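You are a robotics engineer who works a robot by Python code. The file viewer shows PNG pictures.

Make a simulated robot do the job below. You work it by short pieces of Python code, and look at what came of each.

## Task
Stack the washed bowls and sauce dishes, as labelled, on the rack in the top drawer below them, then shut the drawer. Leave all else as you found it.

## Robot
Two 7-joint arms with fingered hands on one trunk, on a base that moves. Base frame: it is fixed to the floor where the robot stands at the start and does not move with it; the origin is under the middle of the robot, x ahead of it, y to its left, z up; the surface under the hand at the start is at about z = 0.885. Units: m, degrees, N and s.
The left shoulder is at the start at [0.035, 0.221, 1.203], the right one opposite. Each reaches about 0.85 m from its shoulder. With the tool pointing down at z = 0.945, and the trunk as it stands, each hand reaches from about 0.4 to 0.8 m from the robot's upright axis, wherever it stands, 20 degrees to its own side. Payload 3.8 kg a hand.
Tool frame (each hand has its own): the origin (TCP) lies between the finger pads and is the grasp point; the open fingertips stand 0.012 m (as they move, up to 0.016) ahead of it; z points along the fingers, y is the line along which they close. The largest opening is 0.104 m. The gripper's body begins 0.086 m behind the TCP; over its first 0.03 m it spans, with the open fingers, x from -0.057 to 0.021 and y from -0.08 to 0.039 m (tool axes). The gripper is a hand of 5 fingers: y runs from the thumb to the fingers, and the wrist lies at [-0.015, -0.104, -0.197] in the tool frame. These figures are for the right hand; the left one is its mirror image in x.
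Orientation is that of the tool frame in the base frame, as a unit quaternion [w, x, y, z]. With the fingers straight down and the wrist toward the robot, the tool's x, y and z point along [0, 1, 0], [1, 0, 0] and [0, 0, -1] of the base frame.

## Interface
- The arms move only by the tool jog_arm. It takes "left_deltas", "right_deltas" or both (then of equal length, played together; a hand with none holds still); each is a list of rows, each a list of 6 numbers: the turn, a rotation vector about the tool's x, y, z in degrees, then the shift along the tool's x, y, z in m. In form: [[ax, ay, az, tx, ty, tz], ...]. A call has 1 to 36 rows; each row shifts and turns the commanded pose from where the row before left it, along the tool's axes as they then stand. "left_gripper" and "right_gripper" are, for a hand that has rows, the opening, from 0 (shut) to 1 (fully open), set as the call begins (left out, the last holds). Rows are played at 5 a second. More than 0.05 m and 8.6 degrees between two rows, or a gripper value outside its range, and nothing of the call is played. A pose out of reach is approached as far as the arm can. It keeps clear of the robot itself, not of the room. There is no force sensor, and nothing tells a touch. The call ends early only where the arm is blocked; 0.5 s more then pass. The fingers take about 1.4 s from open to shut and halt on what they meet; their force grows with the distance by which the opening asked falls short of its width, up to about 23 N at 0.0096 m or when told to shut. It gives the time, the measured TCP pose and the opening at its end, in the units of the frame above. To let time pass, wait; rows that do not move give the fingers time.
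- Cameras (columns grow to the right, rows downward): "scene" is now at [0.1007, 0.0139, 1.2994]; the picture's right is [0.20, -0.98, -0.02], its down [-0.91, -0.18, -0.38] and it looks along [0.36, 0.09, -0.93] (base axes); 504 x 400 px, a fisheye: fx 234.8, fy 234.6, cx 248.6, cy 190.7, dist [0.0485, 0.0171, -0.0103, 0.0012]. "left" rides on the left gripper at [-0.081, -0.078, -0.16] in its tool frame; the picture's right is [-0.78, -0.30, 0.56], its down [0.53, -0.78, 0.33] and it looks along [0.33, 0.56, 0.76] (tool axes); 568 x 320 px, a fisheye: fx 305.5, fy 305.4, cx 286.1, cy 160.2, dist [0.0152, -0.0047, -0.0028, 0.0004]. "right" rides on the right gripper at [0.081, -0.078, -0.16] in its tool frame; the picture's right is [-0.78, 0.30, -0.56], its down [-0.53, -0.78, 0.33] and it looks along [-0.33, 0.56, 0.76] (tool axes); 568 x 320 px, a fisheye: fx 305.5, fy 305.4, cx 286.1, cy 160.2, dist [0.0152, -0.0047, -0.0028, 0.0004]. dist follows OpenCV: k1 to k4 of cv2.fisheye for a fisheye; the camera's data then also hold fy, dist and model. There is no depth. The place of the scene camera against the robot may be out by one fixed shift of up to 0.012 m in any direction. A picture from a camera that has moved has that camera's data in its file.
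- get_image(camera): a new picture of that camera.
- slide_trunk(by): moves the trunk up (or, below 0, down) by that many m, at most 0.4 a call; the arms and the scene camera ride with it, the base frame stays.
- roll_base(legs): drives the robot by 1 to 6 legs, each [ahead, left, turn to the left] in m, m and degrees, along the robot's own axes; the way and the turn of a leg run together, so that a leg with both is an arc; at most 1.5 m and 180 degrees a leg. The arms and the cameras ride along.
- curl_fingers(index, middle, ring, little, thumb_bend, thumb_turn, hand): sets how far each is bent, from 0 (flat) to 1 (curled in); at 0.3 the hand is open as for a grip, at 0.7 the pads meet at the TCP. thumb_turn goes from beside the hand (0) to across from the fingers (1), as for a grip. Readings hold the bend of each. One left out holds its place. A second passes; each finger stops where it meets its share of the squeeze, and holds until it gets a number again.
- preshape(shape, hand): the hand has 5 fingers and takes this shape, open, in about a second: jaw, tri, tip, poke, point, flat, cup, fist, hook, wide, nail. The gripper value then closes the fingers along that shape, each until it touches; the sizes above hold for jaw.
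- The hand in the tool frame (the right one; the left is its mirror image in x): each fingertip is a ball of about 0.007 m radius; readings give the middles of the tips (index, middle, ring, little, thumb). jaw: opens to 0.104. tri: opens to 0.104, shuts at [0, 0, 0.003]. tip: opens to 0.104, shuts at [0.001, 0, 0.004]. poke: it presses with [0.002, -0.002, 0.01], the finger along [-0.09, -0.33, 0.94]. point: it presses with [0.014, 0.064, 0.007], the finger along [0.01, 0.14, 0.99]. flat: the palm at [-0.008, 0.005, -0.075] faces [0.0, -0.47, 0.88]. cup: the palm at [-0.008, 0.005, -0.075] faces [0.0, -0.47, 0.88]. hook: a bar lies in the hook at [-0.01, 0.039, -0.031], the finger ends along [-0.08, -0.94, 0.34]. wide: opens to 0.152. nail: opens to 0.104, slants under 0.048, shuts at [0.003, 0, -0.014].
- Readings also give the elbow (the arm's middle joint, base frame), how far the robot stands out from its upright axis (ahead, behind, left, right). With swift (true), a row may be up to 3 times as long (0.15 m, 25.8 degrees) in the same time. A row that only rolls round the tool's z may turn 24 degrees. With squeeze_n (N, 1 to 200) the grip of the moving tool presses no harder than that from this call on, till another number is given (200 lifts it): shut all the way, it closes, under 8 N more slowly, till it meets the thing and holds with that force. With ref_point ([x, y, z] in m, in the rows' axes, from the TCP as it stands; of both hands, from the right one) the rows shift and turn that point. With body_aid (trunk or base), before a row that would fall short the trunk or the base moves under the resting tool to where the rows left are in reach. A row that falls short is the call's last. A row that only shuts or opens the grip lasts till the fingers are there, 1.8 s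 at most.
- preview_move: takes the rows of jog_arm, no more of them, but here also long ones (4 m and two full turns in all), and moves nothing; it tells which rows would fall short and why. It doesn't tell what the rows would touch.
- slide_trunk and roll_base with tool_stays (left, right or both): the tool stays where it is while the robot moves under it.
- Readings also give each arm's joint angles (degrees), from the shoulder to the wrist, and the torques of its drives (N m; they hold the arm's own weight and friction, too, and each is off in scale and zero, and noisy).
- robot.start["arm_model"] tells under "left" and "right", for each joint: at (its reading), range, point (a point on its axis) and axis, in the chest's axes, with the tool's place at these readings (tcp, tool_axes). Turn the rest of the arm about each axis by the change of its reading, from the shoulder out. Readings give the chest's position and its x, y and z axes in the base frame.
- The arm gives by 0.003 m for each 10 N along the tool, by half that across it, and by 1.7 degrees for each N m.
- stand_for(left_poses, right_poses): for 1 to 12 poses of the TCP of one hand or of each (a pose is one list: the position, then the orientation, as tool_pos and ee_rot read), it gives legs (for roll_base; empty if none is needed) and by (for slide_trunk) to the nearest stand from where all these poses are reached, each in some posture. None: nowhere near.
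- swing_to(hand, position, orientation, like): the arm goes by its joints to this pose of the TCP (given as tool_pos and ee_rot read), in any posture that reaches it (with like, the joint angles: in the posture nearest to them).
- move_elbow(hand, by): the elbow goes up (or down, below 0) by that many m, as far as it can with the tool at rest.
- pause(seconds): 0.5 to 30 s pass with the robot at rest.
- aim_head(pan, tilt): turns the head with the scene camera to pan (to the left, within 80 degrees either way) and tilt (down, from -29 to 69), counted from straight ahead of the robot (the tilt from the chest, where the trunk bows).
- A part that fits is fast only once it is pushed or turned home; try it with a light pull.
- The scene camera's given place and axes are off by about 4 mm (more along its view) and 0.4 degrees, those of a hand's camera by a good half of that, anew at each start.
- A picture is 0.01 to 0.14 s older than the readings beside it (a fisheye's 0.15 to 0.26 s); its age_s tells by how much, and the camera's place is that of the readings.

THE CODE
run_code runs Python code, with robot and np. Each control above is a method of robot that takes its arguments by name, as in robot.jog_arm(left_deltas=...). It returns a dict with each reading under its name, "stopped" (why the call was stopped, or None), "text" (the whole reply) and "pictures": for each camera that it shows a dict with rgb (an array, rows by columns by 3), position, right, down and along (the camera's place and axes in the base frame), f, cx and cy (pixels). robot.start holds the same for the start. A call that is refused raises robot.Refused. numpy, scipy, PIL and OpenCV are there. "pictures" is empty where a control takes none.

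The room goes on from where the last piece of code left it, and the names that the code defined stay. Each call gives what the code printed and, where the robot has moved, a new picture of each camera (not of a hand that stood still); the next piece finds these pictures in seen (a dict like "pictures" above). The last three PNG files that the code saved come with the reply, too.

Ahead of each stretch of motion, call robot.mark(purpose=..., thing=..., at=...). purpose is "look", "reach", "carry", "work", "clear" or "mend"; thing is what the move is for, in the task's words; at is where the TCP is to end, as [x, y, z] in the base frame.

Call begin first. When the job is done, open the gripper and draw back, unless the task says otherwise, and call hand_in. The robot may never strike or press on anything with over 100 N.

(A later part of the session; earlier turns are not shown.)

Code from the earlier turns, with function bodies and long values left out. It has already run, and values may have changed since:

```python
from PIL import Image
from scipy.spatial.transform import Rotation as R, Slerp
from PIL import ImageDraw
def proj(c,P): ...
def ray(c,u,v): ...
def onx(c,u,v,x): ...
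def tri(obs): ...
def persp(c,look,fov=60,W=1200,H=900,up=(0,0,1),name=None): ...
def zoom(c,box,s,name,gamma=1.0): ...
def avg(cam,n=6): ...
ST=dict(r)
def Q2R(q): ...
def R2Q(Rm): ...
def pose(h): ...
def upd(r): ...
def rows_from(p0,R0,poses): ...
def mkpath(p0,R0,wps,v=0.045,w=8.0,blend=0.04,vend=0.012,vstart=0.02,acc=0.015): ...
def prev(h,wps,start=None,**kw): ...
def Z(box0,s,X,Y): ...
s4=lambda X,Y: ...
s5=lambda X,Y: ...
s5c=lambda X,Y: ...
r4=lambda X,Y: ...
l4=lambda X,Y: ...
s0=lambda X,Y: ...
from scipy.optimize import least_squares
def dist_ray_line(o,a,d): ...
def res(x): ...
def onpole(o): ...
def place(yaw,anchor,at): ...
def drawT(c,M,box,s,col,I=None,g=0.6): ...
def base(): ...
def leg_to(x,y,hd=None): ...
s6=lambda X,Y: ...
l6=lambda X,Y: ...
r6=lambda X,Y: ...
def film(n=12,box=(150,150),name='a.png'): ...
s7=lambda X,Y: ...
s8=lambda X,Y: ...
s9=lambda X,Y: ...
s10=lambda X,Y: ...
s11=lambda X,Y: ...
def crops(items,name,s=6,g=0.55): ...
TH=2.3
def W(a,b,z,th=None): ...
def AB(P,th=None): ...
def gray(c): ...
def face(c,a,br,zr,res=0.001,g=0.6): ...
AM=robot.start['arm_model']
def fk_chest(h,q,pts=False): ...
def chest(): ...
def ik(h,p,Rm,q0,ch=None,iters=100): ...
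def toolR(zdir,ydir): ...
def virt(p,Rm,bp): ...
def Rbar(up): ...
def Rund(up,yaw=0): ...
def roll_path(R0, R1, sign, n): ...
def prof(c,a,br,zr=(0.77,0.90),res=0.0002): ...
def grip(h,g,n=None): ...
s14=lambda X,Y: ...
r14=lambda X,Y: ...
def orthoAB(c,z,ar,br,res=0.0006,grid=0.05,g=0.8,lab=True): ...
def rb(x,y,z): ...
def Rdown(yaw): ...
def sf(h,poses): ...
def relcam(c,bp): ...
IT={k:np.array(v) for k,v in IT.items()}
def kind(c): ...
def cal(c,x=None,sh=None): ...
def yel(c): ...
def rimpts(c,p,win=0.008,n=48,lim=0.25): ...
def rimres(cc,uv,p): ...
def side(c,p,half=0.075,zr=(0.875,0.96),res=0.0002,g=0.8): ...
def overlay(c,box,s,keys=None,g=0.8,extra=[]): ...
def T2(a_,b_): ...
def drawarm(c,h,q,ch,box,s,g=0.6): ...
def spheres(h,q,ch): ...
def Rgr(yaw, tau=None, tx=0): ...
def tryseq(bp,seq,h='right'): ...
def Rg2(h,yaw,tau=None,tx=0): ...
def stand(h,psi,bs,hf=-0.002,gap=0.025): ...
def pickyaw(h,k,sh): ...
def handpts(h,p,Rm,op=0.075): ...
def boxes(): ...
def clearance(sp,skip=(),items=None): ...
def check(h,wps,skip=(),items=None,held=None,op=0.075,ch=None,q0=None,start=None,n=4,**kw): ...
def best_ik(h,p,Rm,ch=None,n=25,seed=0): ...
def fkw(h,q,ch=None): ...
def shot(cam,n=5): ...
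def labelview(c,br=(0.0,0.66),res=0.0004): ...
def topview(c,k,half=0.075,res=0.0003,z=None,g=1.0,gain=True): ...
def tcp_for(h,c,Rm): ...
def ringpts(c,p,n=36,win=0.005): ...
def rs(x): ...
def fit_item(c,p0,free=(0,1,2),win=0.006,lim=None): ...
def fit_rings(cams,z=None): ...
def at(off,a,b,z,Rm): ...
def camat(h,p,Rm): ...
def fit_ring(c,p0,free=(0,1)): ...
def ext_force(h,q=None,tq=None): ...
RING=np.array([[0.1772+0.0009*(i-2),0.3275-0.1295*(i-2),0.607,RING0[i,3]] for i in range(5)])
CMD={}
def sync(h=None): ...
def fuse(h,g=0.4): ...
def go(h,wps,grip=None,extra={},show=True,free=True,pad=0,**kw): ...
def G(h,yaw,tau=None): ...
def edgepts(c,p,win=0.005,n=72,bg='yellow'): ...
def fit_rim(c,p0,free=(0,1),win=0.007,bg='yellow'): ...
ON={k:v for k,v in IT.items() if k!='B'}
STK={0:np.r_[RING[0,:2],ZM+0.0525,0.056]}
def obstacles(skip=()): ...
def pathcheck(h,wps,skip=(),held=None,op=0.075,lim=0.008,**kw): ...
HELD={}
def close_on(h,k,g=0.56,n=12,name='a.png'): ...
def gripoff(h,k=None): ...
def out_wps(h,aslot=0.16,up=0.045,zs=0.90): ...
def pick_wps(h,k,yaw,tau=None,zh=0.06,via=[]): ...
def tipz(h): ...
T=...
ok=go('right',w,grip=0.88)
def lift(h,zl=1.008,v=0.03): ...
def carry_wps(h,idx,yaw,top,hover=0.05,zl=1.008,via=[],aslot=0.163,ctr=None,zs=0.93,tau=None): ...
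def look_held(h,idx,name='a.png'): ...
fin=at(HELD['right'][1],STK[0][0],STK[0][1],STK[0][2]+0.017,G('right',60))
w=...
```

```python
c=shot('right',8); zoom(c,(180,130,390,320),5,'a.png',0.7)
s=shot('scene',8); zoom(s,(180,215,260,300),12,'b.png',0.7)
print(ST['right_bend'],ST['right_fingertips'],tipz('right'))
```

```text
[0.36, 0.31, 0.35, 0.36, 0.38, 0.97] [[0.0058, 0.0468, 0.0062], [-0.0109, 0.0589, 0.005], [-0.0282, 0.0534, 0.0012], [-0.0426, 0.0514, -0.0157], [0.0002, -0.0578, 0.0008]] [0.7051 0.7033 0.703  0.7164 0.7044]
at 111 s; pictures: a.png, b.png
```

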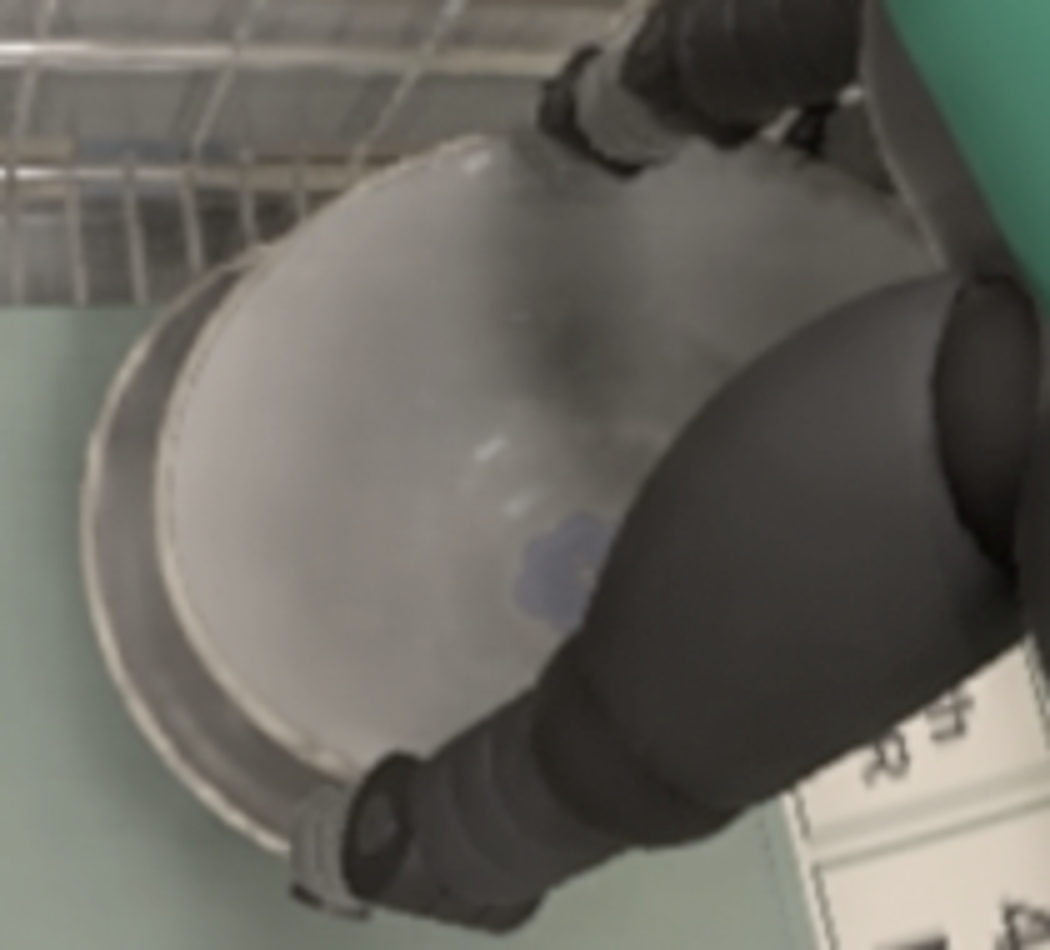

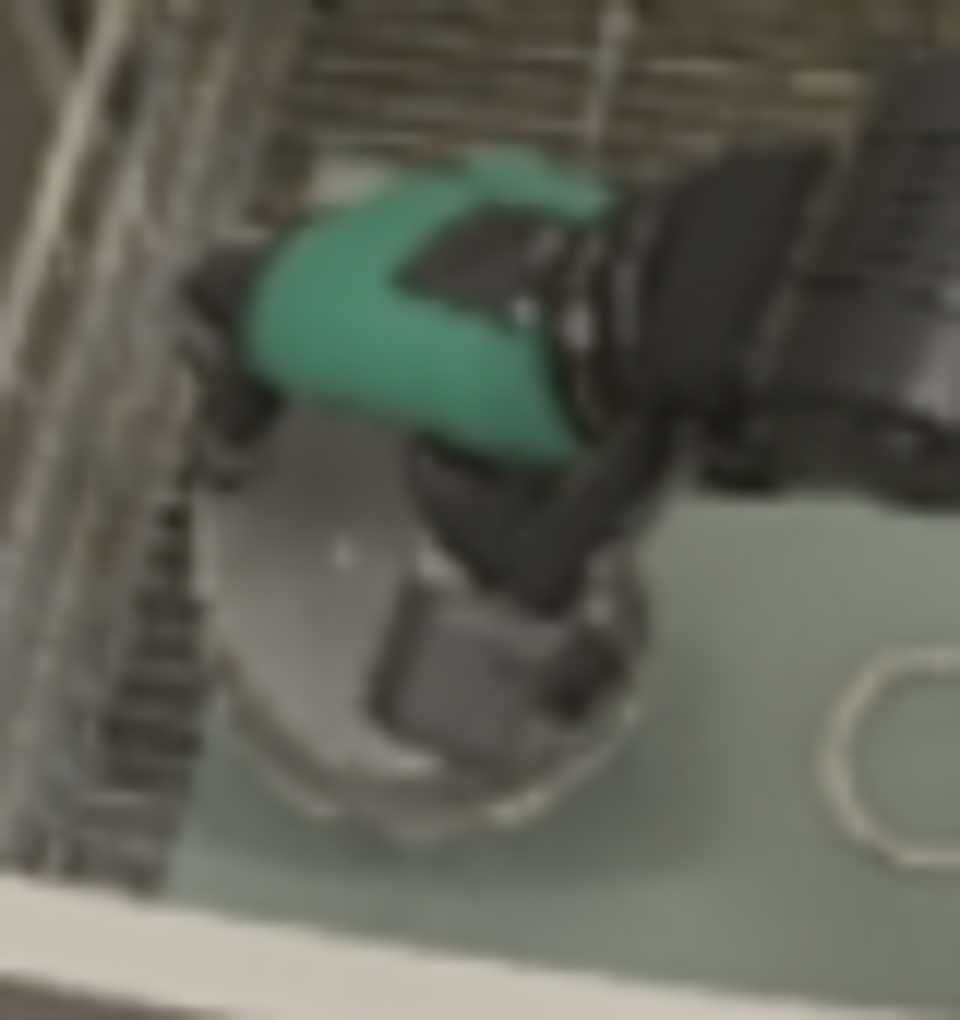

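```python
def px(pts,box,s): return (np.array(pts,float)+0.5)/s-0.5+np.array(box[:2])
def circres(cc,uv,ctr,nrm,Rr):
    d=ray(cc,uv[:,0],uv[:,1]); t=((ctr-cc['position'])@nrm)/(d@nrm); P=cc['position']+t[:,None]*d
    # residual in px: nearest point of circle projected
    e=P-ctr; e/=np.linalg.norm(e,axis=1)[:,None]; q=proj(cc,ctr+Rr*e); tg=proj(cc,ctr+Rr*e+0.001*np.cross(nrm,e))-q; tg/=np.linalg.norm(tg,axis=1)[:,None]
    return (uv-q)[:,0]*tg[:,1]-(uv-q)[:,1]*tg[:,0]
def nvec(x): return R.from_euler('z',TH,degrees=True).apply(np.array([x[0],x[1],np.sqrt(max(1e-6,1-x[0]**2-x[1]**2))]))
def fit3(obs,x0,Rr=0.056):
    def f(x): return np.concatenate([circres(cal(c_),uv,W(*x[:3]),nvec(x[3:]),Rr)*w_ for c_,uv,w_ in obs])
    s_=least_squares(f,x0,x_scale=[.002]*3+[.03]*2); J=s_.jac; return s_.x.round(4),np.abs(s_.fun).mean().round(2),(np.sqrt(np.diag(np.linalg.inv(J.T@J)))*0.4).round(4)
uvC=px([(460,137),(400,160),(330,201),(275,247),(230,298),(190,360),(165,425),(156,490),(162,560),(185,630),(225,695),(275,748),(325,780),(745,138),(820,162),(890,197)],(180,130),5)
uvS=px([(192,500),(197,580),(215,650),(260,715),(320,760),(380,778),(430,774)],(180,215),12)
print(fit3([(c,uvC,1)],[0.176,0.5865,0.71,-0.3,0]))
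print(fit3([(c,uvC,1),(s,uvS,1)],[0.176,0.5865,0.71,-0.3,0]))
uvB=px([(235,257),(180,300),(125,365),(92,435),(81,510),(88,600),(115,680),(165,760),(225,820),(280,852)],(180,130),5)
print(fit3([(c,uvB,1)],[0.176,0.5865,0.6565,0,0]))
sB=least_squares(lambda x:circres(cal(c),uvB,W(x[0],x[1],0.6565),nvec([0,0]),0.056),[0.176,0.5865],x_scale=0.002); print(sB.x,sB.fun.round(1))
tp,tR=pose('right'); print(AB(tp+tR.apply(np.array(ST['right_fingertips']))).round(4))
```

```text
(array([ 0.1768,  0.588 ,  0.7141, -0.4087,  0.3323]), np.float64(0.34), array([0.0002, 0.0008, 0.0018, 0.0176, 0.0082]))
(array([ 0.1768,  0.5897,  0.7106, -0.444 ,  0.33  ]), np.float64(0.41), array([0.0002, 0.0006, 0.0013, 0.014 , 0.0077]))
(array([ 0.1771,  0.5886,  0.6586, -0.0507, -0.0021]), np.float64(0.18), array([0.0019, 0.0027, 0.0171, 0.1538, 0.1339]))
[0.17704666 0.58862652] [-0.4  0.4  0.1 -0.3  0.1  0.1  0.1 -0.1 -0.3  0.3]
[[0.1863 0.6342 0.7051]
 [0.2067 0.6364 0.7033]
 [0.2193 0.6228 0.703 ]
 [0.2333 0.6116 0.7164]
 [0.1394 0.5404 0.7044]]
at 111 s; pictures: none, as the robot has not moved
```

```python
tp,tR=CMD['right']; cC=W(0.1768,0.589,0.712); nC=nvec([-0.43,0.33])
oC=tR.inv().apply(cC-tp); nT=tR.inv().apply(nC); print(oC.round(4),nT.round(3))
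ax=np.cross(nC,[0,0,1]); ang=np.arcsin(np.linalg.norm(ax)); ax/=np.linalg.norm(ax); print(np.degrees(ang))
HELD['right']=('C',oC)
for fr in (1.0,0.8):
  for dy in (0,-10,-20,-30,-40):
    R1=R.from_euler('z',dy,degrees=True)*R.from_rotvec(ax*ang*fr)*tR
    w=[(at(oC,0.1765,0.5878,0.715,R1),R1),(at(oC,0.1765,0.5878,0.682,R1),R1)]
    print(fr,dy,end=' '); pathcheck('right',w,skip=('stack0',),op=0.062)
```

```text
[-0.0067  0.0035 -0.0058] [ 0.702  0.104 -0.705]
32.82215576230222
1.0 0 every row is in reach ([('counter', (0.01, 4, 6)), ('railL', (0.03, 13, 0)), ('panel', (0.044, 0, 0)), ('label', (0.049, 26, 6))], np.float64(0.0002), array([ 44.,   7., -79.,  48., 123., -42., -48.]))
1.0 -10 every row is in reach ([('railL', (0.031, 13, 0)), ('counter', (0.034, 6, 2)), ('panel', (0.043, 0, 0)), ('frontrail', (0.045, 29, 6))], np.float64(0.0002), array([ 40.,  12., -79.,  60., 119., -30., -39.]))
1.0 -20 every row is in reach ([('panel', (0.027, 9, 7)), ('railL', (0.031, 13, 0)), ('frontrail', (0.038, 29, 6)), ('counter', (0.043, 6, 2))], np.float64(0.0002), array([ 37.,  16., -80.,  68., 110., -17., -26.]))
1.0 -30 every row is in reach ([('panel', (0.017, 4, 8)), ('railL', (0.031, 13, 0)), ('frontrail', (0.034, 29, 8)), ('label', (0.047, 25, 8))], np.float64(0.0001), array([ 40.,  19., -88.,  74.,  51.,  -3.,  43.]))
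1.0 -40 every row is in reach ([('panel', (-0.027, 8, 9)), ('handle', (0.015, 9, 9)), ('frontrail', (0.031, 29, 7)), ('railL', (0.031, 13, 0))], np.float64(0.0), array([ 21.,  16., -67.,  78.,  20., -11.,  58.]))
0.8 0 every row is in reach ([('counter', (0.021, 6, 3)), ('railL', (0.03, 13, 0)), ('panel', (0.045, 0, 0)), ('cab', (0.052, 27, 5))], np.float64(0.0002), array([ 46.,  10., -84.,  57., 117., -35., -41.]))
0.8 -10 every row is in reach ([('railL', (0.031, 13, 0)), ('counter', (0.035, 6, 2)), ('panel', (0.042, 0, 0)), ('frontrail', (0.045, 29, 4))], np.float64(0.0001), array([ 45.,  14., -87.,  66., 110., -22., -27.]))
0.8 -20 every row is in reach ([('railL', (0.031, 13, 0)), ('frontrail', (0.039, 29, 6)), ('panel', (0.041, 0, 0)), ('counter', (0.047, 6, 1))], np.float64(0.0002), array([  59.,   15., -113.,   73.,   81.,    2.,   27.]))
0.8 -30 every row is in reach ([('panel', (0.01, 4, 7)), ('railL', (0.031, 13, 0)), ('frontrail', (0.034, 29, 6)), ('label', (0.049, 25, 7))], np.float64(0.0), array([ 34.,  18., -80.,  78.,  33., -14.,  50.]))
0.8 -40 every row is in reach ([('panel', (-0.017, 4, 8)), ('handle', (0.023, 4, 8)), ('frontrail', (0.031, 29, 7)), ('railL', (0.031, 13, 0))], np.float64(0.0), array([ 21.,  16., -67.,  81.,   9., -20.,  64.]))
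at 111 s; pictures: scene
```

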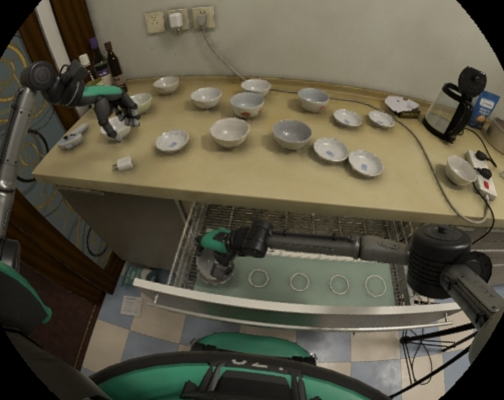

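```python
R1=R.from_euler('z',-12,degrees=True)*R.from_rotvec(ax*ang)*tR
w=[(at(oC,0.1765,0.5878,0.700,R1),R1,0.03)]
robot.mark(purpose='mend',thing='bowl with blue flower',at=[float(x) for x in at(oC,0.1765,0.5878,0.68,R1)])
if pathcheck('right',w,skip=('stack0',),op=0.062):
    go('right',w); c,pr=look_held('right',0); print(ST['right_fingertips'],tipz('right')); zoom(c,(180,130,390,320),5,'b.png',0.7)
```

```text
every row is in reach ([('railL', (0.031, 13, 0)), ('counter', (0.036, 6, 2)), ('panel', (0.041, 0, 0)), ('frontrail', (0.043, 29, 7))], np.float64(0.0001), array([ 42.,  16., -81.,  67., 115., -25., -31.]))
right rows 8 at [0.1671 0.5914 0.7011] err [-0.0006 -0.0002  0.0008] rot 0.2 open 0.106 q [40.7, 15.6, -79.6, 66.7, 113.6, -26.4, -30.5] t 113.1
held at [0.1759 0.5876 0.7009 0.056 ]
[[0.0058, 0.0468, 0.0062], [-0.0109, 0.0589, 0.005], [-0.0279, 0.0527, -0.0004], [-0.0426, 0.0514, -0.0157], [0.0002, -0.0578, 0.0008]] [0.7058 0.6962 0.6874 0.6878 0.6945]
at 113 s; pictures: scene, right, a.png, b.png
```

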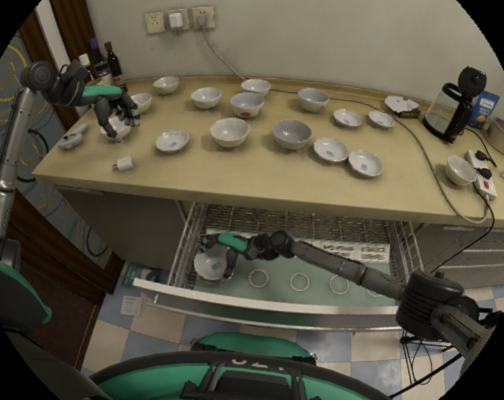

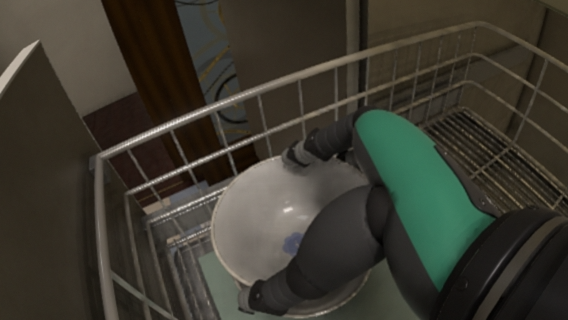

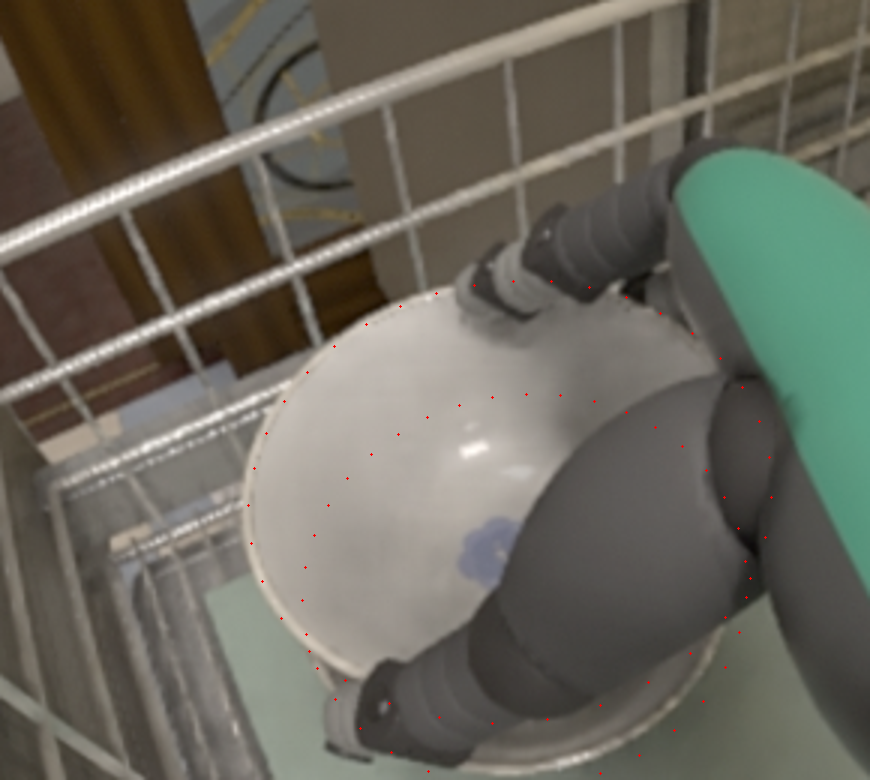

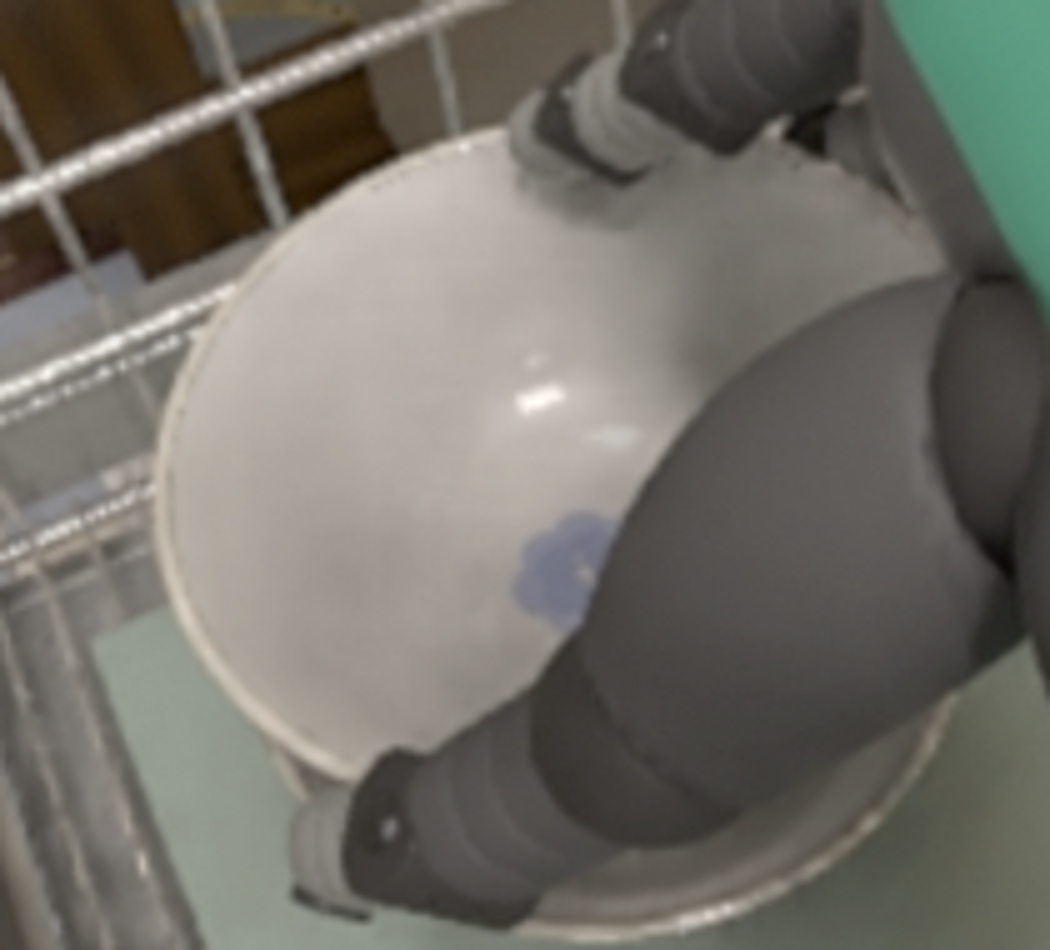

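```python
s=shot('scene',6)
for k in ['D1','D2','D3','GREY','E','PEONY']: print(k,IT[k].round(4),fit_rim(s,IT[k]))
uvB2=px([(268,745),(295,790),(530,928),(600,940),(690,930),(770,900),(850,850),(910,785),(945,722)],(180,130),5)
sB=least_squares(lambda x:circres(cal(c),uvB2,W(x[0],x[1],0.6565),nvec([0,0]),0.056),[0.176,0.5865],x_scale=0.002); print(sB.x,sB.fun.round(1))
uvC2=px([(490,130),(400,158),(330,197),(275,243),(230,293),(190,357),(165,420),(155,490),(161,560),(184,630),(224,695),(275,748),(325,782),(820,162),(890,197)],(180,130),5)
print(fit3([(c,uvC2,1)],[0.176,0.5865,0.70,0,0]))
```

```text
D1 [0.4158 0.1951 0.9075 0.0513] (array([0.4151, 0.1932, 0.9075, 0.0513]), 30, 0.13)
D2 [0.4554 0.2925 0.9075 0.0509] (array([0.4539, 0.2905, 0.9075, 0.0509]), 22, 0.14)
D3 [0.6439 0.2084 0.9075 0.0512] (array([0.6429, 0.2078, 0.9075, 0.0512]), 30, 0.19)
GREY [0.4795 0.4045 0.9375 0.056 ] (array([0.4804, 0.4045, 0.9375, 0.056 ]), 23, 0.07)
E [0.4665 0.5808 0.9375 0.0561] (array([0.4645, 0.5783, 0.9375, 0.0561]), 38, 0.14)
PEONY [0.6292 0.5543 0.9435 0.0561] (array([0.6275, 0.5531, 0.9435, 0.0561]), 28, 0.13)
[0.17501651 0.59092199] [-0.   0.2  1.  -0.4 -0.7 -0.3 -0.3  0.2  0.7]
(array([ 0.1752,  0.5886,  0.7013,  0.0123, -0.0072]), np.float64(0.22), array([0.0004, 0.0016, 0.0013, 0.0212, 0.009 ]))
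at 113 s; pictures: none, as the robot has not moved
```

```python
p0,R0=CMD['right']
w=[(p0+W(0.0005,0.0015,-0.0215),R0,0.008)]
robot.mark(purpose='carry',thing='bowl with blue flower',at=[float(x) for x in w[0][0]])
go('right',w,free=False); print(tipz('right'))
robot.mark(purpose='clear',thing='bowl with blue flower',at=[float(x) for x in w[0][0]+[0,0,0.045]])
grip('right',0.8); print(tipz('right'))
c=shot('right',5); zoom(c,(180,130,390,320),5,'a.png',0.7)
```

```text
right rows 3 at [0.17   0.5916 0.6792] err [ 0.002  -0.0014  0.0001] rot 0.2 open 0.106 q [38.1, 12.4, -76.4, 60.5, 115.1, -28.7, -36.9] t 114.2
[0.684  0.6744 0.6657 0.666  0.6725]
right opening 0.1162 tips [[0.0069, 0.0661, -0.0016], [-0.0116, 0.0668, -0.0006], [-0.0277, 0.068, -0.005], [-0.0416, 0.0654, -0.0253], [0.0005, -0.0678, -0.0032]] t 119.4
[0.6922 0.6787 0.6706 0.675  0.6746]
at 119 s; pictures: scene, right, a.png
```

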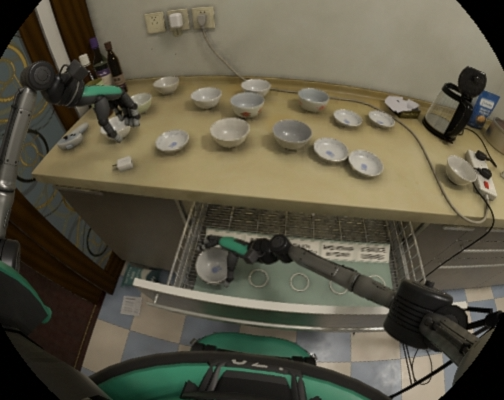

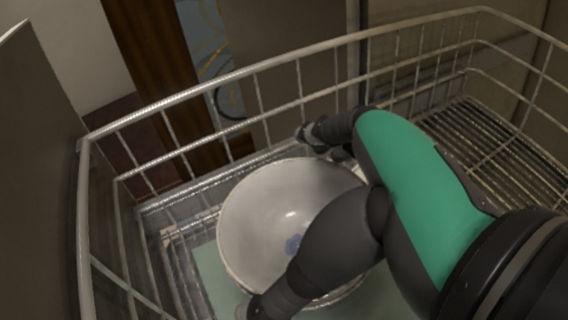

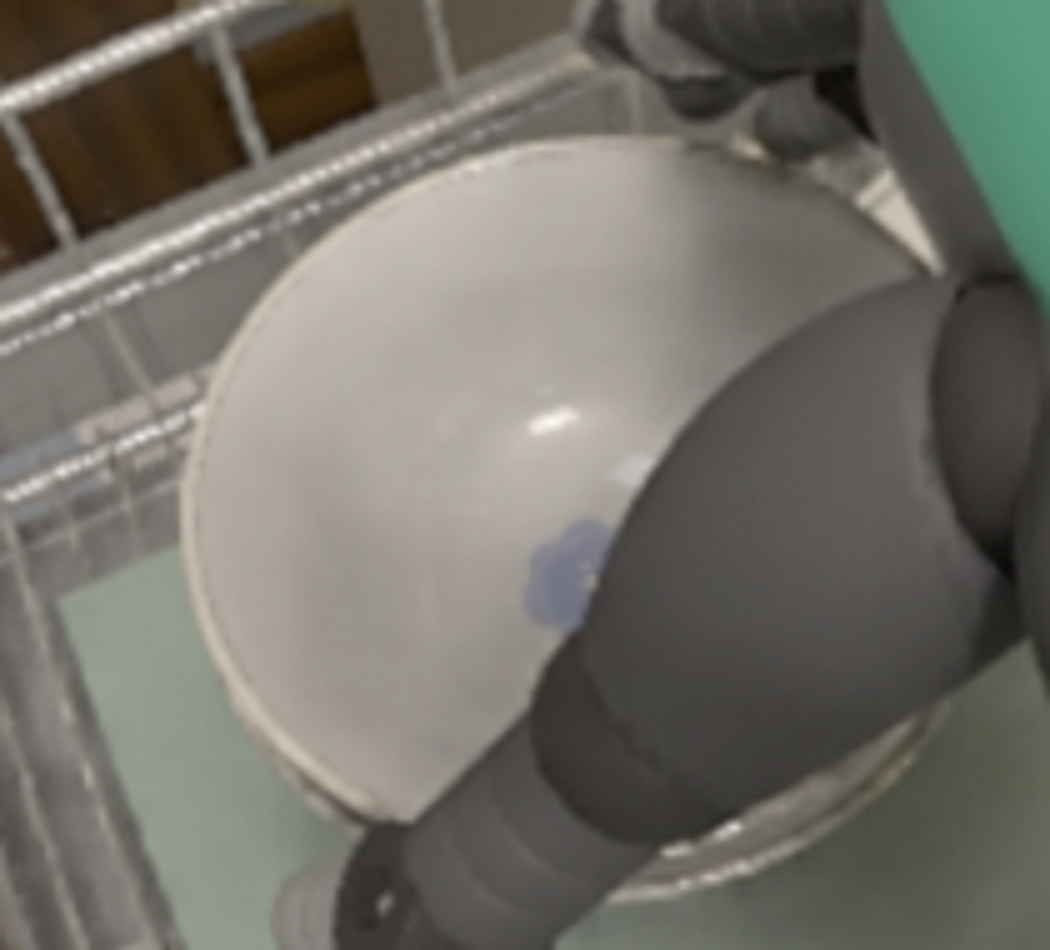

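```python
uvC3=px([(620,135),(520,145),(430,172),(340,220),(270,282),(220,355),(188,440),(181,520),(193,600),(225,680),(280,755),(345,810),(800,172),(880,225)],(180,130),5)
print(fit3([(c,uvC3,1)],[0.176,0.5865,0.67,0,0]))
HELD.pop('right',None); STK[0]=np.array([0.176,0.589,0.669,0.056]); NST={0:2}
T2=np.array([[0.007,0.057,0.002],[-0.0113,0.0554,0.004],[-0.028,0.052,0.0],[-0.0426,0.0514,-0.0157],[0,-0.0595,0.0]])
for tau,tx in((12,-2.5),(8,-1),(6,-1),(4,-1)):
    print(tau,tx,(Rg2('right',0,tau,tx).apply(T2))[:,2].round(4))
o=np.array([-0.003,-0.001,-0.014])
for idx,zr in((1,0.6575),(4,0.629)):
  for tau in (4,6,8):
    for yaw in (60,68,76,84):
        Rp=Rg2('right',yaw,tau,-1); b_=RING[idx][1]
        st=(at(o,0.2,b_,1.0,Rp),Rp)
        w=[(at(o,0.163,b_,0.89,Rp),Rp),(at(o,0.163,b_,0.80,Rp),Rp),(at(o,RING[idx][0],b_,zr+0.05,Rp),Rp),(at(o,RING[idx][0],b_,zr,Rp),Rp)]
        q0=ik('right',*st,[80,30,-72,60,70,-45,10])[0]
        ck=check('right',w,items=obstacles(),start=st,q0=q0,op=0.068,n=3)
        print(idx,tau,yaw,ck)
print(AM['right']['range'])
```

```text
(array([ 0.177 ,  0.5869,  0.6722,  0.014 , -0.0952]), np.float64(0.19), array([0.0004, 0.0016, 0.0015, 0.0245, 0.012 ]))
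12 -2.5 [ 0.0019 -0.0039 -0.0036  0.0087 -0.0025]
8 -1 [-0.     -0.0046 -0.003   0.0105 -0.001 ]
6 -1 [-0.0003 -0.0042 -0.002   0.0121 -0.001 ]
4 -1 [-0.0005 -0.0038 -0.001   0.0136 -0.001 ]
1 4 60 ([('panel', (-0.005, 0, 9)), ('stack0', (0.007, 14, 9)), ('counter', (0.03, 26, 4))], np.float64(0.0), array([ 49.,  31., -96.,  87.,  41., -24.,  16.]))
1 4 68 ([('panel', (0.0, 0, 8)), ('stack0', (0.0, 14, 9)), ('counter', (0.036, 26, 4))], np.float64(0.0001), array([ 50.,  30., -96.,  84.,  59., -23.,  -7.]))
1 4 76 ([('stack0', (-0.003, 14, 9)), ('panel', (0.008, 0, 8)), ('counter', (0.04, 6, 7))], np.float64(0.0001), array([ 49.,  29., -93.,  81.,  75., -27., -29.]))
1 4 84 ([('stack0', (-0.004, 14, 9)), ('panel', (0.018, 0, 8)), ('counter', (0.029, 6, 7))], np.float64(0.0001), array([ 48.,  27., -89.,  78.,  84., -33., -46.]))
1 6 60 ([('panel', (-0.001, 0, 8)), ('stack0', (0.007, 14, 9)), ('counter', (0.029, 26, 4))], np.float64(0.0), array([ 49.,  31., -96.,  86.,  47., -23.,  11.]))
1 6 68 ([('stack0', (0.001, 14, 9)), ('panel', (0.005, 0, 8)), ('counter', (0.035, 26, 4))], np.float64(0.0001), array([ 50.,  30., -95.,  83.,  66., -24., -12.]))
1 6 76 ([('stack0', (-0.003, 14, 9)), ('panel', (0.014, 0, 9)), ('counter', (0.036, 6, 7))], np.float64(0.0001), array([ 49.,  28., -91.,  80.,  79., -29., -33.]))
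1 6 84 ([('stack0', (-0.004, 14, 9)), ('panel', (0.023, 0, 8)), ('counter', (0.024, 6, 7))], np.float64(0.0001), array([ 47.,  27., -88.,  76.,  87., -35., -48.]))
1 8 60 ([('panel', (0.004, 0, 8)), ('stack0', (0.007, 13, 8)), ('counter', (0.028, 26, 3))], np.float64(0.0001), array([ 50.,  30., -96.,  85.,  54., -22.,   6.]))
1 8 68 ([('stack0', (0.001, 14, 9)), ('panel', (0.011, 0, 9)), ('counter', (0.034, 26, 3))], np.float64(0.0001), array([ 49.,  29., -94.,  82.,  72., -25., -17.]))
1 8 76 ([('stack0', (-0.003, 14, 9)), ('panel', (0.019, 0, 8)), ('counter', (0.031, 6, 7))], np.float64(0.0001), array([ 48.,  28., -89.,  78.,  83., -31., -36.]))
1 8 84 ([('stack0', (-0.004, 14, 9)), ('counter', (0.019, 6, 7)), ('panel', (0.029, 0, 8))], np.float64(0.0001), array([ 47.,  26., -86.,  74.,  89., -37., -50.]))
4 4 60 ([('panel', (-0.003, 0, 8)), ('railR', (0.011, 3, 10)), ('counter', (0.03, 26, 4))], np.float64(0.0), array([  39.,   60.,  -83.,   62.,  147.,  -38., -107.]))
4 4 68 ([('panel', (0.003, 0, 8)), ('railR', (0.01, 2, 10)), ('counter', (0.036, 26, 4))], np.float64(0.0001), array([  38.,   58.,  -80.,   58.,  142.,  -45., -110.]))
4 4 76 ([('railR', (0.01, 2, 10)), ('panel', (0.011, 0, 10)), ('frontrail', (0.04, 0, 10))], np.float64(0.0001), array([  39.,   55.,  -78.,   54.,  136.,  -52., -113.]))
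4 4 84 ([('railR', (0.011, 2, 10)), ('panel', (0.02, 0, 8)), ('counter', (0.032, 4, 10))], np.float64(0.0001), array([  39.,   52.,  -75.,   49.,  131.,  -59., -117.]))
4 6 60 ([('panel', (0.002, 0, 10)), ('railR', (0.008, 3, 10)), ('counter', (0.029, 26, 4))], np.float64(0.0), array([  38.,   59.,  -82.,   60.,  146.,  -41., -105.]))
4 6 68 ([('panel', (0.008, 0, 8)), ('railR', (0.008, 2, 10)), ('counter', (0.035, 26, 4))], np.float64(0.0001), array([  39.,   56.,  -79.,   56.,  140.,  -48., -108.]))
4 6 76 ([('railR', (0.009, 2, 10)), ('panel', (0.016, 0, 8)), ('counter', (0.04, 4, 10))], np.float64(0.0001), array([  39.,   53.,  -77.,   51.,  135.,  -55., -112.]))
4 6 84 ([('railR', (0.01, 2, 10)), ('counter', (0.026, 4, 10)), ('panel', (0.026, 0, 8))], np.float64(0.0001), array([  40.,   50.,  -75.,   46.,  129.,  -62., -116.]))
4 8 60 ([('railR', (0.006, 3, 10)), ('panel', (0.007, 0, 10)), ('counter', (0.028, 26, 4))], np.float64(0.0001), array([  38.,   58.,  -81.,   58.,  145.,  -44., -103.]))
4 8 68 ([('railR', (0.007, 2, 10)), ('panel', (0.013, 0, 8)), ('counter', (0.034, 26, 3))], np.float64(0.0001), array([  39.,   55.,  -78.,   53.,  139.,  -51., -106.]))
4 8 76 ([('railR', (0.007, 2, 10)), ('panel', (0.021, 0, 8)), ('counter', (0.034, 4, 9))], np.float64(0.0001), array([  39.,   52.,  -76.,   48.,  133.,  -58., -110.]))
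4 8 84 ([('railR', (0.008, 2, 10)), ('counter', (0.02, 4, 9)), ('panel', (0.031, 0, 8))], np.float64(0.0001), array([  41.,   48.,  -74.,   43.,  128.,  -64., -115.]))
[[-66.0, 170.0], [-23.0, 147.0], [-147.0, 147.0], [2.0, 144.0], [-164.0, 164.0], [-115.0, 115.0], [-172.0, 172.0]]
at 119 s; pictures: none, as the robot has not moved
```

```python
TX=-1.0
def gripoff(h,k=None):
    dish=(k is not None and k.startswith('D'))
    return np.array([-0.001 if h=='right' else 0.001,-0.001,-0.008 if dish else -0.015])
s=shot('scene',6); overlay(s,(425,125,504,230),10,keys=['A'],g=0.8).save('a.png')
p0,R0=CMD['right']; Rp=G('right',58)
for yaw in (-25,-15,-5):
    pw=pick_wps('right','A',yaw)
    w=[(p0+[0,0,0.04],R0,0.03),(W(0.156,0.575,0.80),Rp),(W(0.156,0.50,0.90),Rp),(W(0.2,0.36,0.995),G('right',45))]+pw
    print(yaw,pathcheck('right',w,skip=('A','stack0'),op=0.075))
print((pw[-1][0]+pw[-1][1].apply(T2))[:,2].round(4))
```

```text
every row is in reach ([('strip', (-0.009, 26, 28)), ('counter', (0.025, 26, 6)), ('railL', (0.027, 13, 0)), ('frontrail', (0.034, 29, 0))], np.float64(0.0001), array([ 86.,  61., -94.,  45., 102., -39.,   9.]))
-25 False
every row is in reach ([('strip', (-0.009, 26, 28)), ('counter', (0.025, 26, 6)), ('railL', (0.027, 13, 0)), ('frontrail', (0.034, 29, 0))], np.float64(0.0001), array([ 84.,  57., -90.,  35., 115., -44., -14.]))
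-15 False
every row is in reach ([('strip', (0.001, 26, 28)), ('counter', (0.025, 26, 6)), ('railL', (0.027, 13, 0)), ('frontrail', (0.034, 29, 0))], np.float64(0.0025), array([ 83.,  46., -85.,  11., 125., -55., -39.]))
-5 False
[0.9235 0.9177 0.9181 0.9304 0.922 ]
at 119 s; pictures: scene, a.png
```

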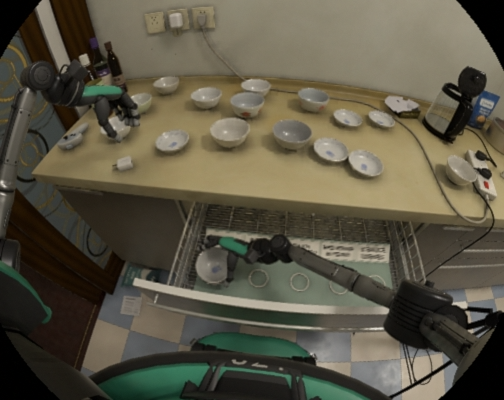

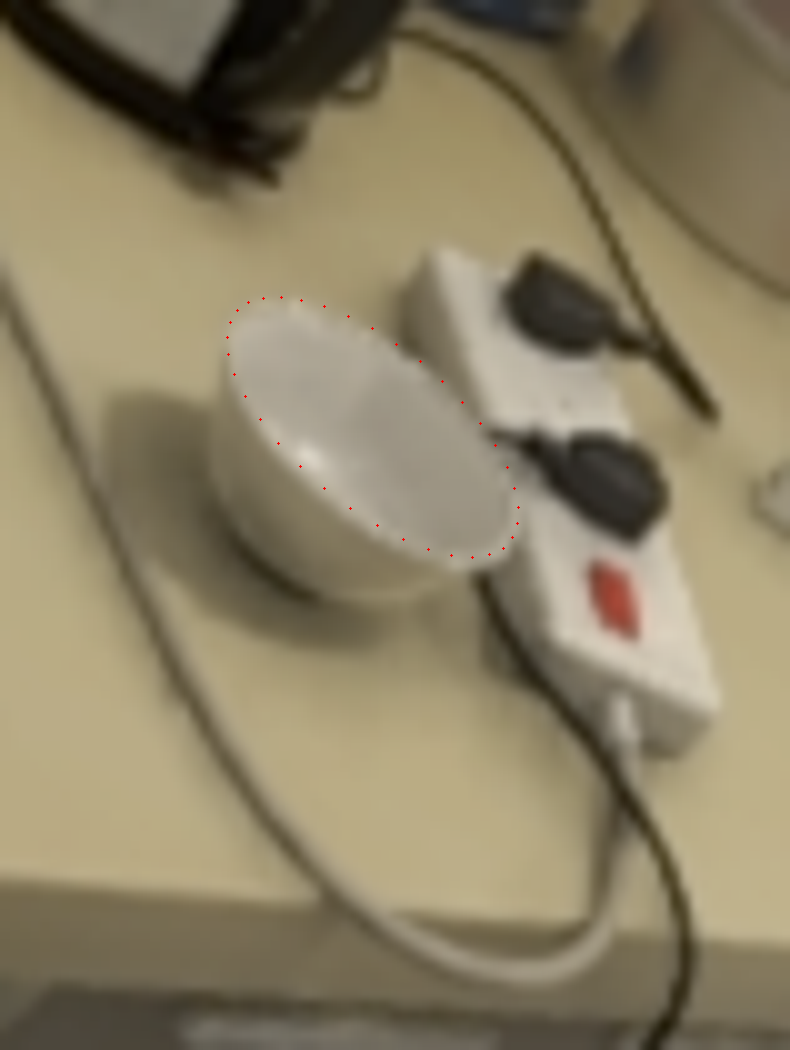

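```python
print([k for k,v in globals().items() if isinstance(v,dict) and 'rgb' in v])
c0=robot.start['pictures']['scene']; c0=dict(c0); c0['kind']='scene'; c0['hd']=0
ims=[]
for cc in (c0,s):
    I=orthoAB(cal(cc),0.92,(0.30,0.62),(-0.38,-0.04),0.0006); D=ImageDraw.Draw(I)
    for yaw,col in ((-25,(255,0,0)),(-15,(0,255,0))):
        p,Rm=pick_wps('right','A',yaw)[-1][:2]
        for t in ([0.007,0.075,-0.008],[-0.011,0.075,-0.007],[-0.028,0.076,-0.011],[-0.042,0.072,-0.03],[0,-0.075,-0.008]):
            q=AB(p+Rm.apply(t)); u=(-0.04-q[1])/0.0006; v=(0.62-q[0])/0.0006; D.ellipse([u-12,v-12,u+12,v+12],outline=col)
    ims.append(np.array(I))
Image.fromarray(np.hstack(ims)).save('a.png')
```

```text
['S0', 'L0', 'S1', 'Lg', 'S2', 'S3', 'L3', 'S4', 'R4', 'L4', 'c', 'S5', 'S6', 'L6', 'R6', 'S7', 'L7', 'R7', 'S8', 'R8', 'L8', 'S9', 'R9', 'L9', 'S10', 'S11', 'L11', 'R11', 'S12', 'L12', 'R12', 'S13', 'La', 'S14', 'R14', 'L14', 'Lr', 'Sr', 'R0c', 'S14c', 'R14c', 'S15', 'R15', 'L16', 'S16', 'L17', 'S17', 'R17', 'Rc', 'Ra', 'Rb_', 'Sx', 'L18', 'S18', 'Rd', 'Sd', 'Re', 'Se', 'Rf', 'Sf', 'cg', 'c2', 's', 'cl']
at 119 s; pictures: a.png
```

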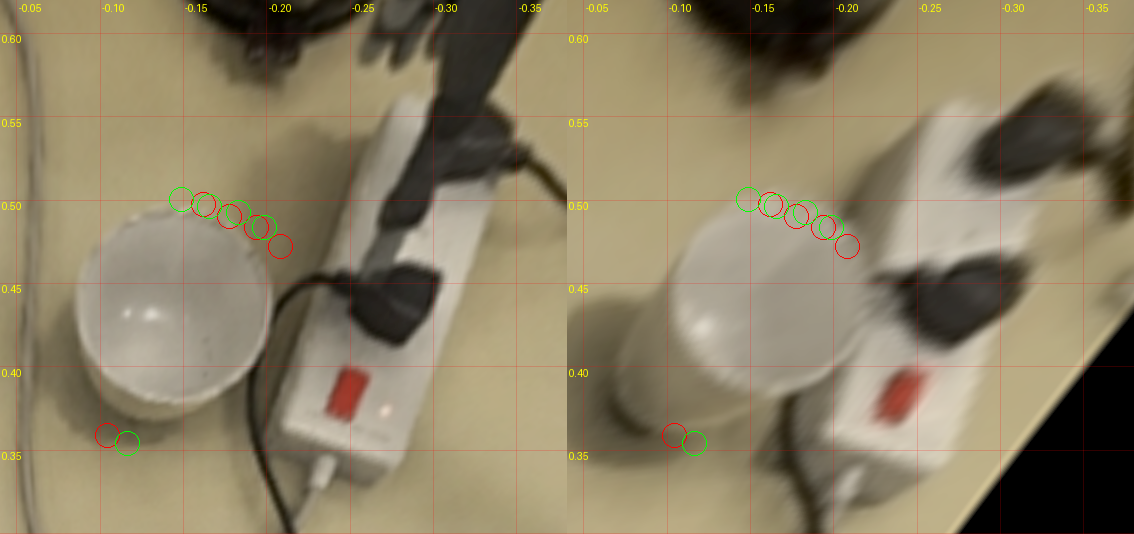

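```python
_boxes0=boxes
def boxes():
    d=_boxes0(); d['strip']=([0.34,-0.35,0.885],[0.56,-0.225,0.945]); return d
def hover_fit(h,k,name='a.png',n=3):
    c=shot(h,n); f,n_,e_=fit_rim(c,IT[k]); print('fit',k,f,n_,e_,'map',IT[k].round(4))
    overlay(c,(130,60,420,320) if h=='right' else (150,60,440,320),3,keys=[],extra=[f],g=0.75).save(name); return c,f,e_
def hover_wp(h,k,yaw,tau=None,dz=0.045):
    Rm=G(h,yaw,tau); p=IT[k]; return (at(gripoff(h,k),p[0],p[1],p[2]+dz,Rm),Rm,0.035)
def down_wps(h,k,yaw,tau=None):
    Rm=G(h,yaw,tau); o=gripoff(h,k); p=IT[k]
    return [(at(o,p[0],p[1],p[2]+0.022,Rm),Rm,0.02),(at(o,p[0],p[1],p[2],Rm),Rm,0.012)]
p0,R0=CMD['right']; Rp=G('right',58)
hw=hover_wp('right','A',-20)
w=[(p0+[0,0,0.04],R0,0.025),(W(0.156,0.575,0.80),Rp),(W(0.156,0.50,0.90),Rp),(W(0.2,0.36,0.995),G('right',45)),(hw[0]+W(-0.02,0.04,0.03),hw[1]),hw]
if pathcheck('right',w+down_wps('right','A',-20),skip=('A','stack0'),op=0.075,lim=0.005):
    robot.mark(purpose='reach',thing='plain bowl',at=[float(x) for x in down_wps('right','A',-20)[-1][0]])
    go('right',w,grip=0.86); c,f,e_=hover_fit('right','A'); print(ST['right_elbow'])
    s=shot('scene',6); overlay(s,(185,235,250,300),14,keys=[],extra=[STK[0]],g=0.75).save('b.png')
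```

```text
every row is in reach ([('strip', (0.007, 26, 29)), ('counter', (0.025, 26, 7)), ('railL', (0.027, 13, 0)), ('frontrail', (0.034, 29, 0))], np.float64(0.0002), array([ 84.,  60., -91.,  41., 108., -41.,  -2.]))
right rows 27 at [ 0.4265 -0.1367  0.9671] err [-0.0008 -0.0022 -0.001 ] rot 0.2 open 0.1317 q [89.1, 61.7, -90.1, 43.7, 103.5, -46.0, 1.0] t 125.2
fit A [ 0.4238 -0.1407  0.9375  0.0558] 43 0.23 map [ 0.4246 -0.1379  0.9375  0.0558]
[0.0049, -0.0213, 1.1837]
at 125 s; pictures: scene, right, a.png, b.png
```

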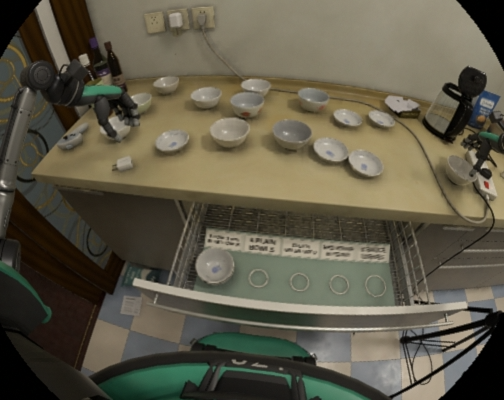

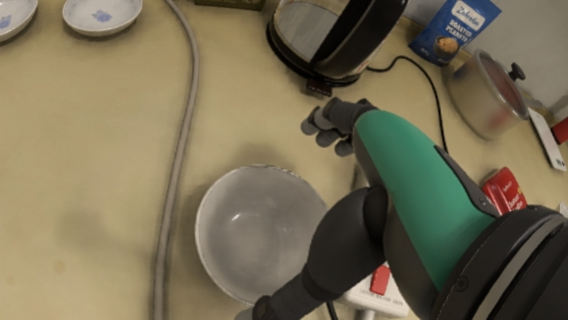

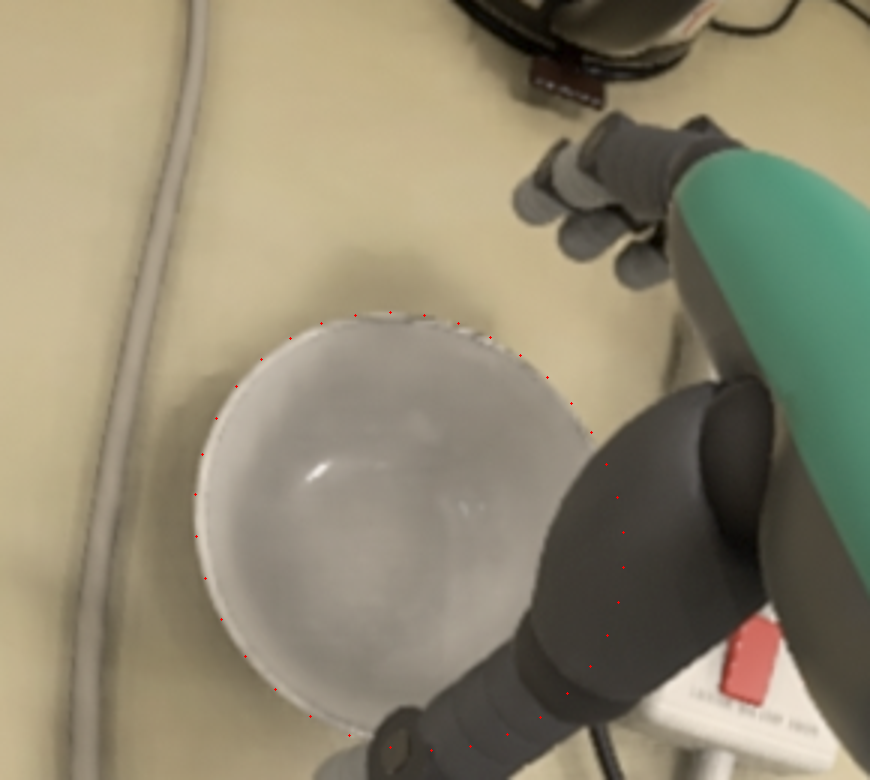

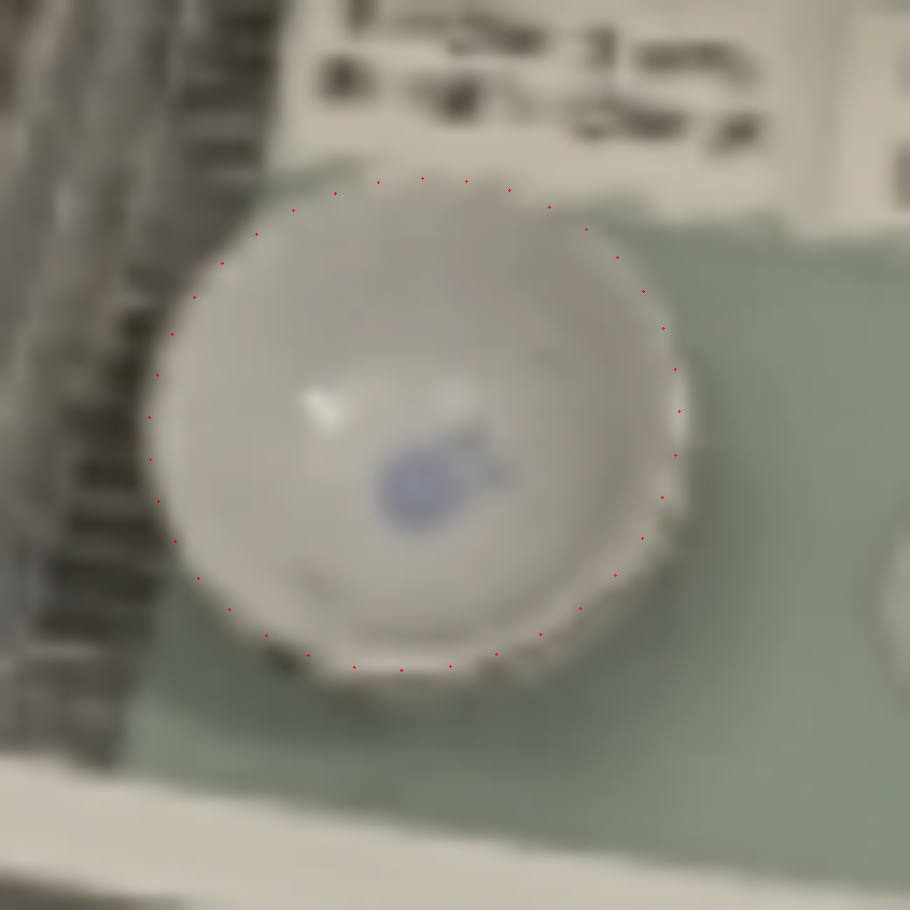

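```python
def take_fit(h,k,f):
    d=AB(CMD[h][0])-AB(pose(h)[0]); IT[k]=np.r_[f[:2]+d[:2],IT[k][2:]]; ON[k]=IT[k]
take_fit('right','A',f)
go('right',down_wps('right','A',-20))
c=close_on('right','A',g=0.6,n=10); print(tipz('right'),ST['right_bend'])
```

```text
right rows 4 at [ 0.4263 -0.1345  0.9248] err [-0.0005  0.0014  0.0017] rot 0.2 open 0.1317 q [83.1, 60.1, -88.5, 41.7, 105.7, -41.6, -1.4] t 126.4
opening 0.1101 tips [[0.0069, 0.0645, 0.0003], [-0.0112, 0.0606, 0.0023], [-0.0277, 0.0566, 0.0001], [-0.0416, 0.053, -0.017], [0.0014, -0.0627, 0.0009]]
rim [ 0.4257 -0.1397  0.9375  0.0558] 19 0.06 map [ 0.4243 -0.1394  0.9375  0.0558] off [-0.0023  0.002  -0.0115] t 127.6
[0.9291 0.9233 0.9219 0.9356 0.9249] [0.27, 0.29, 0.32, 0.35, 0.35, 0.97]
at 128 s; pictures: scene, right, a.png
```

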